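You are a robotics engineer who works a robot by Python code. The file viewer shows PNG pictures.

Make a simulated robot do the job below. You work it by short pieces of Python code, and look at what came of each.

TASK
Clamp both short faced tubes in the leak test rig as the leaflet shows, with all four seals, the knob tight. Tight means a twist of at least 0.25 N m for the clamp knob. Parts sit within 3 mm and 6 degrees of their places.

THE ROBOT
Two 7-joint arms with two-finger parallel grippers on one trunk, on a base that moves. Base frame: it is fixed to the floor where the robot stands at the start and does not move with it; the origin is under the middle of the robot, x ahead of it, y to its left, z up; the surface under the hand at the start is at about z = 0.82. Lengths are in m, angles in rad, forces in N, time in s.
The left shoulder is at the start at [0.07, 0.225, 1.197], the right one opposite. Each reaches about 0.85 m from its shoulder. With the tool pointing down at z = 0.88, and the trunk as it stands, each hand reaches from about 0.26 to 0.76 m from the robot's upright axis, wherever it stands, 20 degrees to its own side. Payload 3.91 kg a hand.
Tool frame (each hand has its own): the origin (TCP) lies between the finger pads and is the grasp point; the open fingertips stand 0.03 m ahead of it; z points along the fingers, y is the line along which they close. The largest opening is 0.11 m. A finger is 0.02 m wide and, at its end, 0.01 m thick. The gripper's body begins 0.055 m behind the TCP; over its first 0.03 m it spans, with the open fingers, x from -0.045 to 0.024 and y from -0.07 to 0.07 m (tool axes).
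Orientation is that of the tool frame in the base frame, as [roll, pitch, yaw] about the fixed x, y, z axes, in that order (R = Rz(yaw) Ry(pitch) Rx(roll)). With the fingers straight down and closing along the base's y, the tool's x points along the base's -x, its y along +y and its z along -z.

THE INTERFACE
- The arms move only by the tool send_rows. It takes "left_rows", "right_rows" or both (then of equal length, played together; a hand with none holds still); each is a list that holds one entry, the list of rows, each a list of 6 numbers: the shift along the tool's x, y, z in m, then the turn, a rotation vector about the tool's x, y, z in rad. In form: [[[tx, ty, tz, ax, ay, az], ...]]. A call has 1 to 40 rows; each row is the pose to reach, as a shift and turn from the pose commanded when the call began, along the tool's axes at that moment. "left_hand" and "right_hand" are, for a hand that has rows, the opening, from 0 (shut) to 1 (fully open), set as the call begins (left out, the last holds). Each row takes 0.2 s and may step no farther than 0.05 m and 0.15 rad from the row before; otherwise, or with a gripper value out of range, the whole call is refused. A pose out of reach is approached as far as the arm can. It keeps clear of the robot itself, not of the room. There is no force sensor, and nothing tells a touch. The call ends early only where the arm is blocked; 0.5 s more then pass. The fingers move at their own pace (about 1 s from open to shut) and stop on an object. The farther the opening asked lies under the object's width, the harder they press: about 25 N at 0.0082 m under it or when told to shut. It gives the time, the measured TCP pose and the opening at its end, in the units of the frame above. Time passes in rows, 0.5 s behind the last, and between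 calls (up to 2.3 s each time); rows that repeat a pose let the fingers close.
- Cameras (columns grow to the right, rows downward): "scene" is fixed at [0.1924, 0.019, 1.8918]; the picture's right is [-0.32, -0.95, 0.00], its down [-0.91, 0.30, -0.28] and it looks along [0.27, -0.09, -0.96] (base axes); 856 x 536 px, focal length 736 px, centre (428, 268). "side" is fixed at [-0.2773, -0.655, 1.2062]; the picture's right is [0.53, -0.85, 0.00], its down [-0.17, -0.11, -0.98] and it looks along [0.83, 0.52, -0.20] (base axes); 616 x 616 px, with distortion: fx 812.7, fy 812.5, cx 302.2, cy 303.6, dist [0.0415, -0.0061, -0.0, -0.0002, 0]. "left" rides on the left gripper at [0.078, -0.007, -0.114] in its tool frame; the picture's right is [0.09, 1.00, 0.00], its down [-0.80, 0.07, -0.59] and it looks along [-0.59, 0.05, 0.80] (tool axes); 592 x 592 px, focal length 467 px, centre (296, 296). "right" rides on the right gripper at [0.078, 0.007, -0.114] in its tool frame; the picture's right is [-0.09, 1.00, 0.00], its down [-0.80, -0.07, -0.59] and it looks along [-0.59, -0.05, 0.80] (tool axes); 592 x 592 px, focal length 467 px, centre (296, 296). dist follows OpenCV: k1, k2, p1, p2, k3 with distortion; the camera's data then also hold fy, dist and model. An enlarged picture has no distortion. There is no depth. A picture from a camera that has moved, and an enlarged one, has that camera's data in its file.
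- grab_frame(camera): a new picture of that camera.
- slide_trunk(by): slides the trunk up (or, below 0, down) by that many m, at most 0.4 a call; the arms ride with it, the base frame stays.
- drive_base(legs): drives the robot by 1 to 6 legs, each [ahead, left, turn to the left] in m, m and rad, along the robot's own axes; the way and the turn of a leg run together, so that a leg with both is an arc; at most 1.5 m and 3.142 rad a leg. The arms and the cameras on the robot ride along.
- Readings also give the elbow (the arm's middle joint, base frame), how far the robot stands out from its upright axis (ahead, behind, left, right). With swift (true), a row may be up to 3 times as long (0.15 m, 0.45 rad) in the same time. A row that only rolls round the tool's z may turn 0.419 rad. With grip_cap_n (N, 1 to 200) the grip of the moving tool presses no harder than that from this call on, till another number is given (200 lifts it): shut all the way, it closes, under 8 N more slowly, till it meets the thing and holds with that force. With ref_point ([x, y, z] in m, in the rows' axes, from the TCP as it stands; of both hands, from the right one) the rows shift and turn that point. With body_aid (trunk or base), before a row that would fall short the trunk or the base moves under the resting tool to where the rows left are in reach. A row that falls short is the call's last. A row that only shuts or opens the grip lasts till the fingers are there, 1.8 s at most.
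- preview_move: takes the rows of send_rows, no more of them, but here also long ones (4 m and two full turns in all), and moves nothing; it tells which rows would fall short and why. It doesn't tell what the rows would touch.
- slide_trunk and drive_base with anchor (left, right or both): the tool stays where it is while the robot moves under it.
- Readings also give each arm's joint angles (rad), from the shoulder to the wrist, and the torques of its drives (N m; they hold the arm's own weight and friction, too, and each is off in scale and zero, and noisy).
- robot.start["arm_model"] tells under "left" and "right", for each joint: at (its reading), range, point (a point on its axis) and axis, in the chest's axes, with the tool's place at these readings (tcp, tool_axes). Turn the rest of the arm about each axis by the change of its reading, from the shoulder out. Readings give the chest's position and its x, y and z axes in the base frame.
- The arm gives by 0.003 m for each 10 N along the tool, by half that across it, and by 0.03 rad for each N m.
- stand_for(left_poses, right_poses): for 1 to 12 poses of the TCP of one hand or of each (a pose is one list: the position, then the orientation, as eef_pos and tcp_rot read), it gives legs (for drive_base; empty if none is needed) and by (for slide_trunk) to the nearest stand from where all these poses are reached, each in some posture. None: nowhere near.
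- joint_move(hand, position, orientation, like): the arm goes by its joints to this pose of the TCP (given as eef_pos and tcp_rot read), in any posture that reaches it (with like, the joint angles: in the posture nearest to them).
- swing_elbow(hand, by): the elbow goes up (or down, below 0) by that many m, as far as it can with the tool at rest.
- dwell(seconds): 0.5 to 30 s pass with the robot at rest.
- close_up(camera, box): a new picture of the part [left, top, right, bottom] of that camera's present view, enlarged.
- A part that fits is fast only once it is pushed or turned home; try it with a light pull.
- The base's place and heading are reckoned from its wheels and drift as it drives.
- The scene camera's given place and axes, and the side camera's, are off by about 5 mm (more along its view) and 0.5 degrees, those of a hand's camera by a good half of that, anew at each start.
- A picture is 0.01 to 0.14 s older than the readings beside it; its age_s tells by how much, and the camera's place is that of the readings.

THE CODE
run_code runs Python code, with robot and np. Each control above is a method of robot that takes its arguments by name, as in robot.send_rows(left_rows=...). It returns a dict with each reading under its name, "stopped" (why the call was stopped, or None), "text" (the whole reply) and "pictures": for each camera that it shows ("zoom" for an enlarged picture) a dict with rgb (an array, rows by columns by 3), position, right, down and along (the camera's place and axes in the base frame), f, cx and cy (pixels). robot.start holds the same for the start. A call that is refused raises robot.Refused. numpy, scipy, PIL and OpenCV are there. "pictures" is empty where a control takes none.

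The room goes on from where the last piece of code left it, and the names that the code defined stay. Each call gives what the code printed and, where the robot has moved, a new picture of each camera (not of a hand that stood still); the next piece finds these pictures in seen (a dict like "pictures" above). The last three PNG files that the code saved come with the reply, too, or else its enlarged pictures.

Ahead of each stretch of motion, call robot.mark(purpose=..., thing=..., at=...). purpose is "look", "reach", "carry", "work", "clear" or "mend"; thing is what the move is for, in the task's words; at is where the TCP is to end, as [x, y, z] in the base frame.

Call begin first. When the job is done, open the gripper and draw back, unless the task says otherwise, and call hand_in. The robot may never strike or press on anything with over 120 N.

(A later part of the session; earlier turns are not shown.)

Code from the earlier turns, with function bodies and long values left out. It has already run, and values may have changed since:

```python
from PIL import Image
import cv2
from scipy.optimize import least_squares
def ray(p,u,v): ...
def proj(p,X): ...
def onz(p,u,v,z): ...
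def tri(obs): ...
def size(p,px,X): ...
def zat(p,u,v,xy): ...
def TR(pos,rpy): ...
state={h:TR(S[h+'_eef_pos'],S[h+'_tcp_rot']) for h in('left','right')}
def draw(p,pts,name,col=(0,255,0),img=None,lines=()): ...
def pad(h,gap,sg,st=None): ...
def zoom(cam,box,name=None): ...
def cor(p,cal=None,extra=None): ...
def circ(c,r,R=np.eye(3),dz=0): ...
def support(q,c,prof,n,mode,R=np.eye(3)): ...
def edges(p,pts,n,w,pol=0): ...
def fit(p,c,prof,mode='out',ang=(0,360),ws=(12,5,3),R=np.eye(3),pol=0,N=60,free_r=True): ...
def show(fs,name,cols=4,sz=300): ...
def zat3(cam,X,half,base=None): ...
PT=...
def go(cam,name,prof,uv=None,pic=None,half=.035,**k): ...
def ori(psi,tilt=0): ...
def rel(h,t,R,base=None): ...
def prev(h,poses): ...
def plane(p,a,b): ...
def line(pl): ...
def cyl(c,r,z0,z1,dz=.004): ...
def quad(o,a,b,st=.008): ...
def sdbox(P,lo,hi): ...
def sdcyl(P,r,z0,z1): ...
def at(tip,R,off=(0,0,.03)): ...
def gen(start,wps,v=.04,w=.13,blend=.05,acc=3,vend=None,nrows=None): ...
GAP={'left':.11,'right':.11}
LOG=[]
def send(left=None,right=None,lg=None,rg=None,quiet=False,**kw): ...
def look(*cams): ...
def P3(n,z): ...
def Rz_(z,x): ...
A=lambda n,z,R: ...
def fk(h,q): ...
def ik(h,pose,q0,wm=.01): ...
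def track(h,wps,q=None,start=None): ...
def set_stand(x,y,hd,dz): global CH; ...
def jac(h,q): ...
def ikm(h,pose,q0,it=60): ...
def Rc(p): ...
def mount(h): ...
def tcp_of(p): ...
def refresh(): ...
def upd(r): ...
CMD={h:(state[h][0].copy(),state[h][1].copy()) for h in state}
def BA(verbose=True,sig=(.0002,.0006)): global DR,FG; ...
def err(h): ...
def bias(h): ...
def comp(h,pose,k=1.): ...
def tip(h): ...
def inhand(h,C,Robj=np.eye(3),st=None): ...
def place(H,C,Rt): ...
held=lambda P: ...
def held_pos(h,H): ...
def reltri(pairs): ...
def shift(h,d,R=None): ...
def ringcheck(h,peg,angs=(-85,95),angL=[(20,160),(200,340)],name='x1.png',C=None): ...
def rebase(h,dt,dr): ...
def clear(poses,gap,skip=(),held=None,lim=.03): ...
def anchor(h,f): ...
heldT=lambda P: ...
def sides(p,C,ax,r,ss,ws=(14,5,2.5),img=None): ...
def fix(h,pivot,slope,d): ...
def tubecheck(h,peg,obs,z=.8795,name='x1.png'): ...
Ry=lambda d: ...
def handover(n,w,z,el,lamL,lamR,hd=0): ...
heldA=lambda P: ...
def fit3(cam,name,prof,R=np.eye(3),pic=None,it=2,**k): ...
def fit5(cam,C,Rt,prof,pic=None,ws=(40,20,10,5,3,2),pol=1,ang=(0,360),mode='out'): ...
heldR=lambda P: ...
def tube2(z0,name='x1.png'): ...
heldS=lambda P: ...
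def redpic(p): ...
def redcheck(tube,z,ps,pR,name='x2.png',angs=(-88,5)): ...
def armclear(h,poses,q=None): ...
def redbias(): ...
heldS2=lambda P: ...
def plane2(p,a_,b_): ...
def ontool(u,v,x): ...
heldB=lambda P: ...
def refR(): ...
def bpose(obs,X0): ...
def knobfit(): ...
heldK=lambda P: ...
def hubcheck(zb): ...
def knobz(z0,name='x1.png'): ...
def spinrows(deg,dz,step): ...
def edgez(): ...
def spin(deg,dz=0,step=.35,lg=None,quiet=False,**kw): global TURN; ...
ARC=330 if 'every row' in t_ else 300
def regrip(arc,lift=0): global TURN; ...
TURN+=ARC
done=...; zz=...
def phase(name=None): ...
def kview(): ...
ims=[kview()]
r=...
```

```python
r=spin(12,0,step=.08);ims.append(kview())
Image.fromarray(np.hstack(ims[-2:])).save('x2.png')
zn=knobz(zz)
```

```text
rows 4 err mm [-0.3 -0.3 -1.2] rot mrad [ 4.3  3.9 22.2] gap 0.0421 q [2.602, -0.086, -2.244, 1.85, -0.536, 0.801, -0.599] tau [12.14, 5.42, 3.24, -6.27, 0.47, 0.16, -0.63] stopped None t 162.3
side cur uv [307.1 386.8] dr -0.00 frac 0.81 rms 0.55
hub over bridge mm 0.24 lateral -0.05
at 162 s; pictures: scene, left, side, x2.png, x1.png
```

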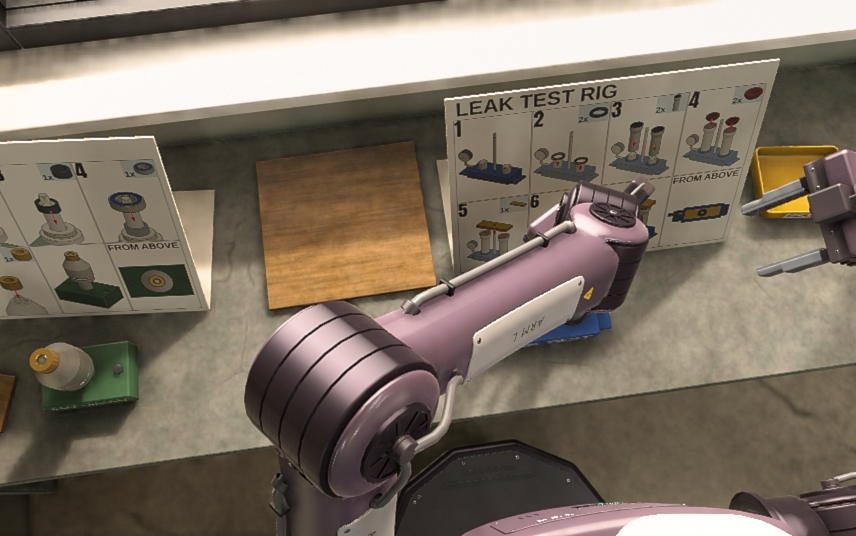

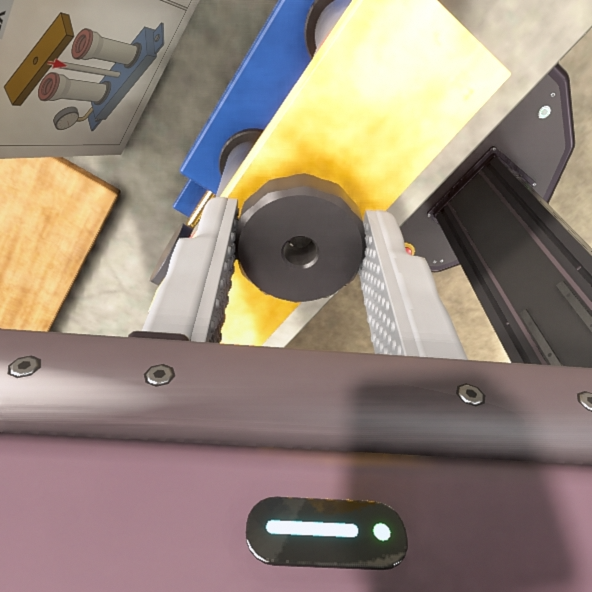

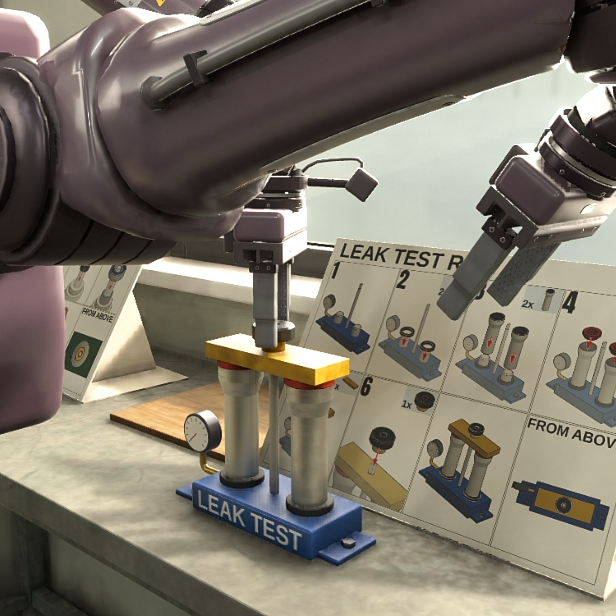

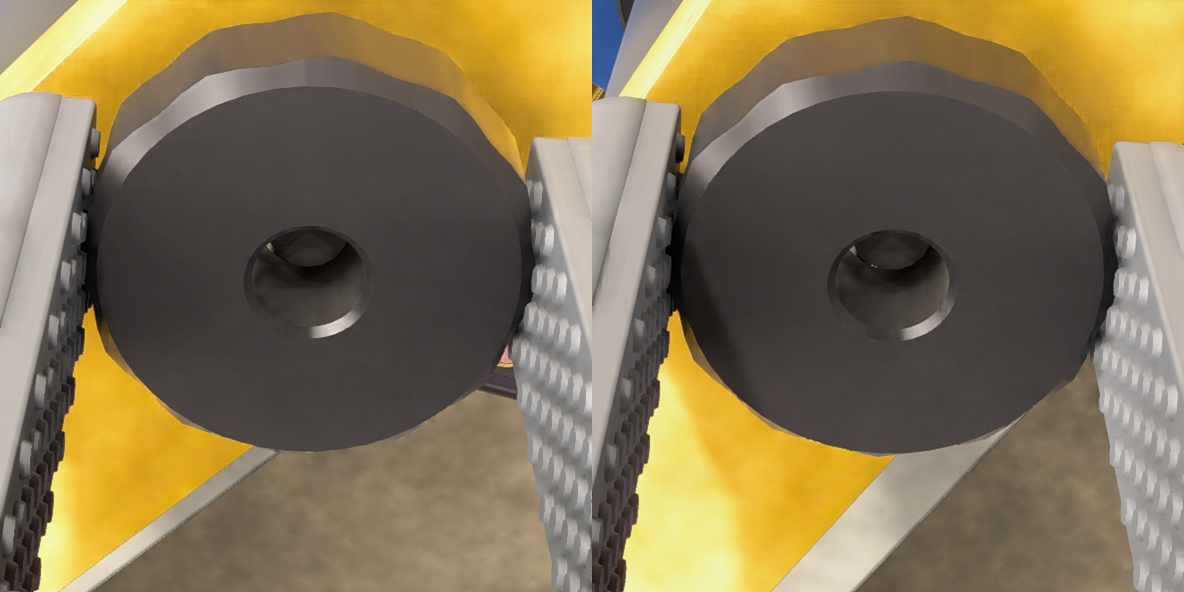

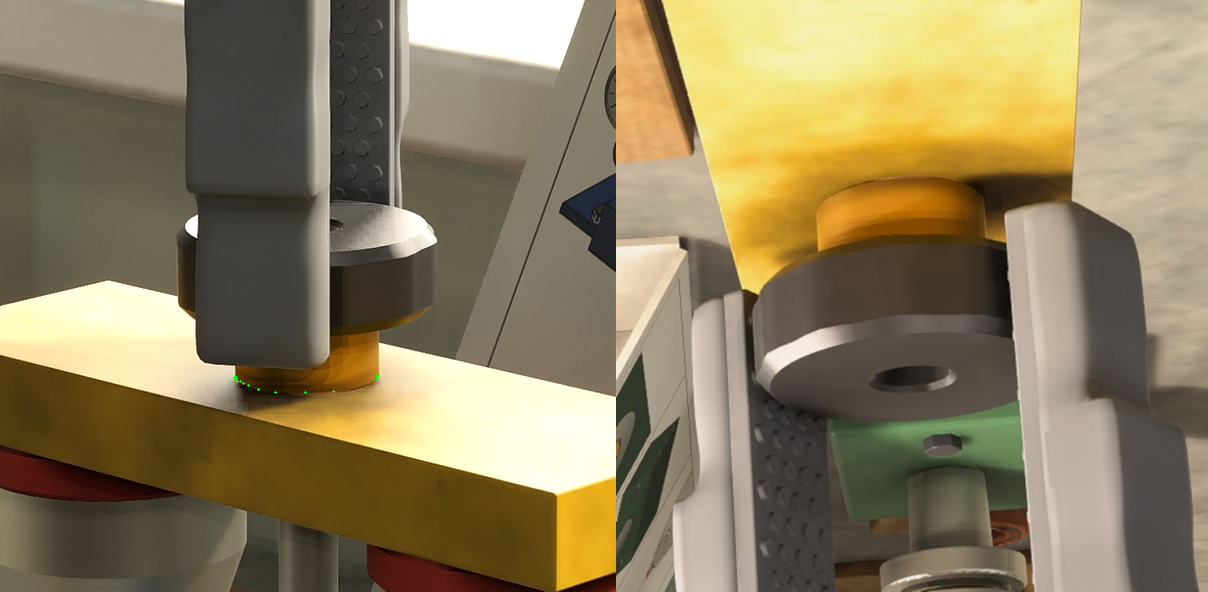

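```python
c0=CMD['left'];end=(np.array([.42,.03,1.16]),c0[1])
pl=gen(c0,[(c0[0]+[0,0,.07],c0[1]),end],v=.045,blend=.04)
t_=robot.preview_move(left_rows=[[rel('left',*p) for p in pl]])['text'];print(t_,clear(pl,.07,lim=.08));assert 'every row' in t_
robot.mark(purpose='clear',thing='clamp knob',at=end[0].round(3).tolist())
r=send(left=[c0],lg=.075,quiet=True);print(GAP,r['left_joint torques'][6]);assert GAP['left']>.06
r=send(left=pl)
look('scene','side');zn=knobz(zz,'x0.png')
Image.fromarray(zat3('side',P3('rod',.94),.115)['rgb']).save('x1.png')
Image.fromarray(zat3('scene',P3('rod',.95),.075)['rgb']).save('x2.png')
Image.fromarray(zat3('right',P3('peg2',.95),.11)['rgb']).save('x3.png')
```

```text
every row is in reach {'rod': (0.0307, 'tip'), 'tube1': (0.0408, 'tip'), 'tube2': (0.041, 'tip'), 'bridge2': (0.0239, 'tip')}
{'left': 0.075, 'right': 0.064} -0.14
left rows 10 pos [0.4208 0.0291 1.1581] err mm [ 0.8 -0.9 -1.9] rot mrad [0.6 3.6 2.3] gap 0.075 
  q [2.82, 0.618, -2.34, 2.004, -1.307, 0.888, -1.518] tau [10.0, -3.34, 4.86, -7.17, 0.08, 0.08, -0.06] elbow [0.2157, 0.2598, 1.4263]
stopped None clock 166.4 chest [-0.0074, -0.0935, 1.1926]
side cur uv [307.2 386.9] dr -0.00 frac 0.88 rms 0.60
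hub over bridge mm 0.21 lateral -0.03
at 166 s; pictures: scene, left, side, x1.png, x2.png, x3.png
```

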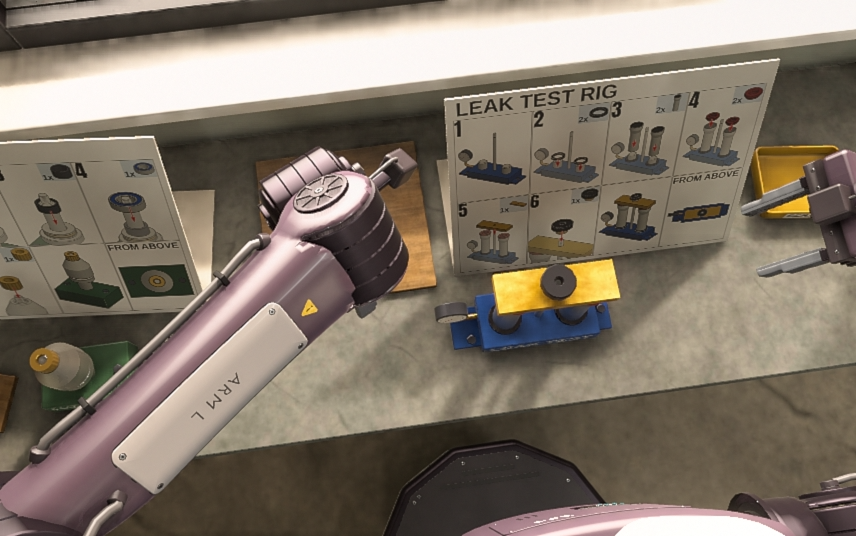

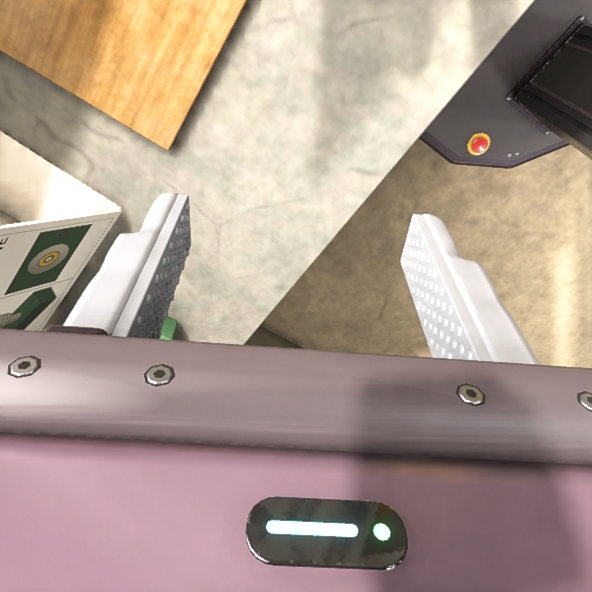

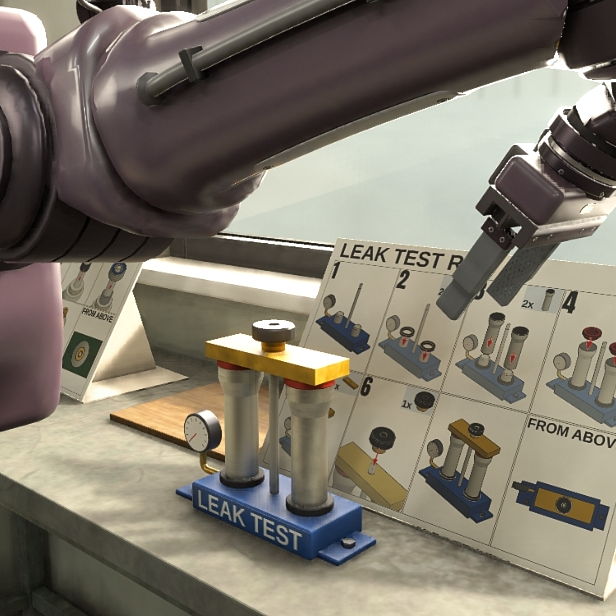

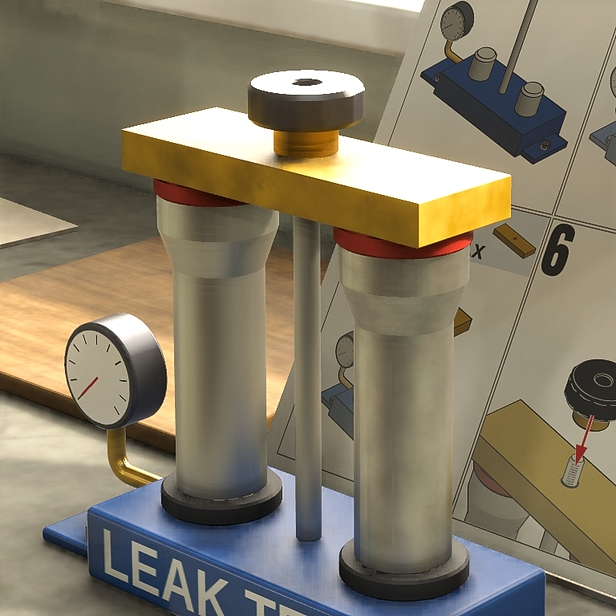

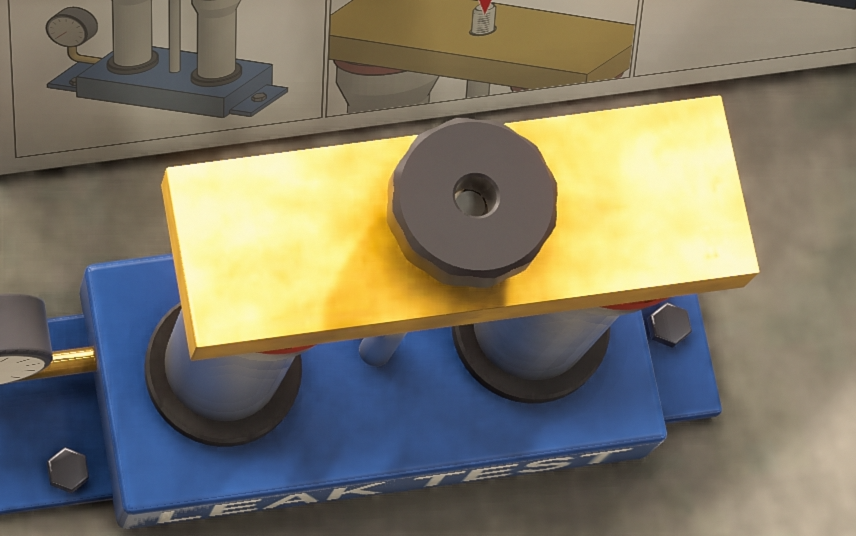

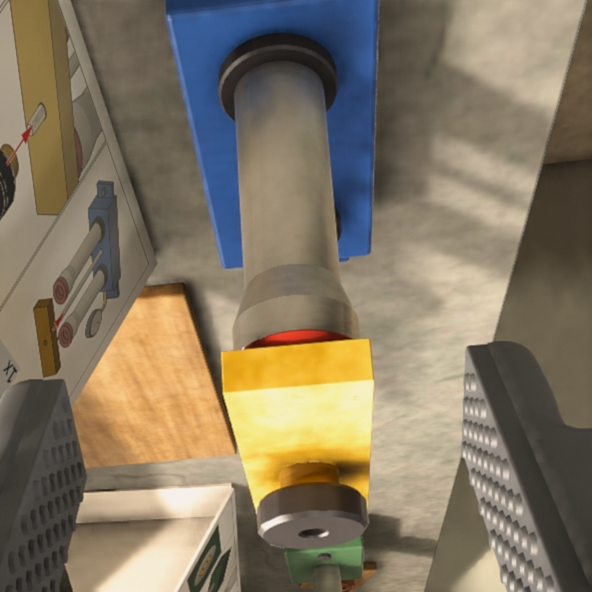

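Request:
hand_in()

```text
Handed in.
```

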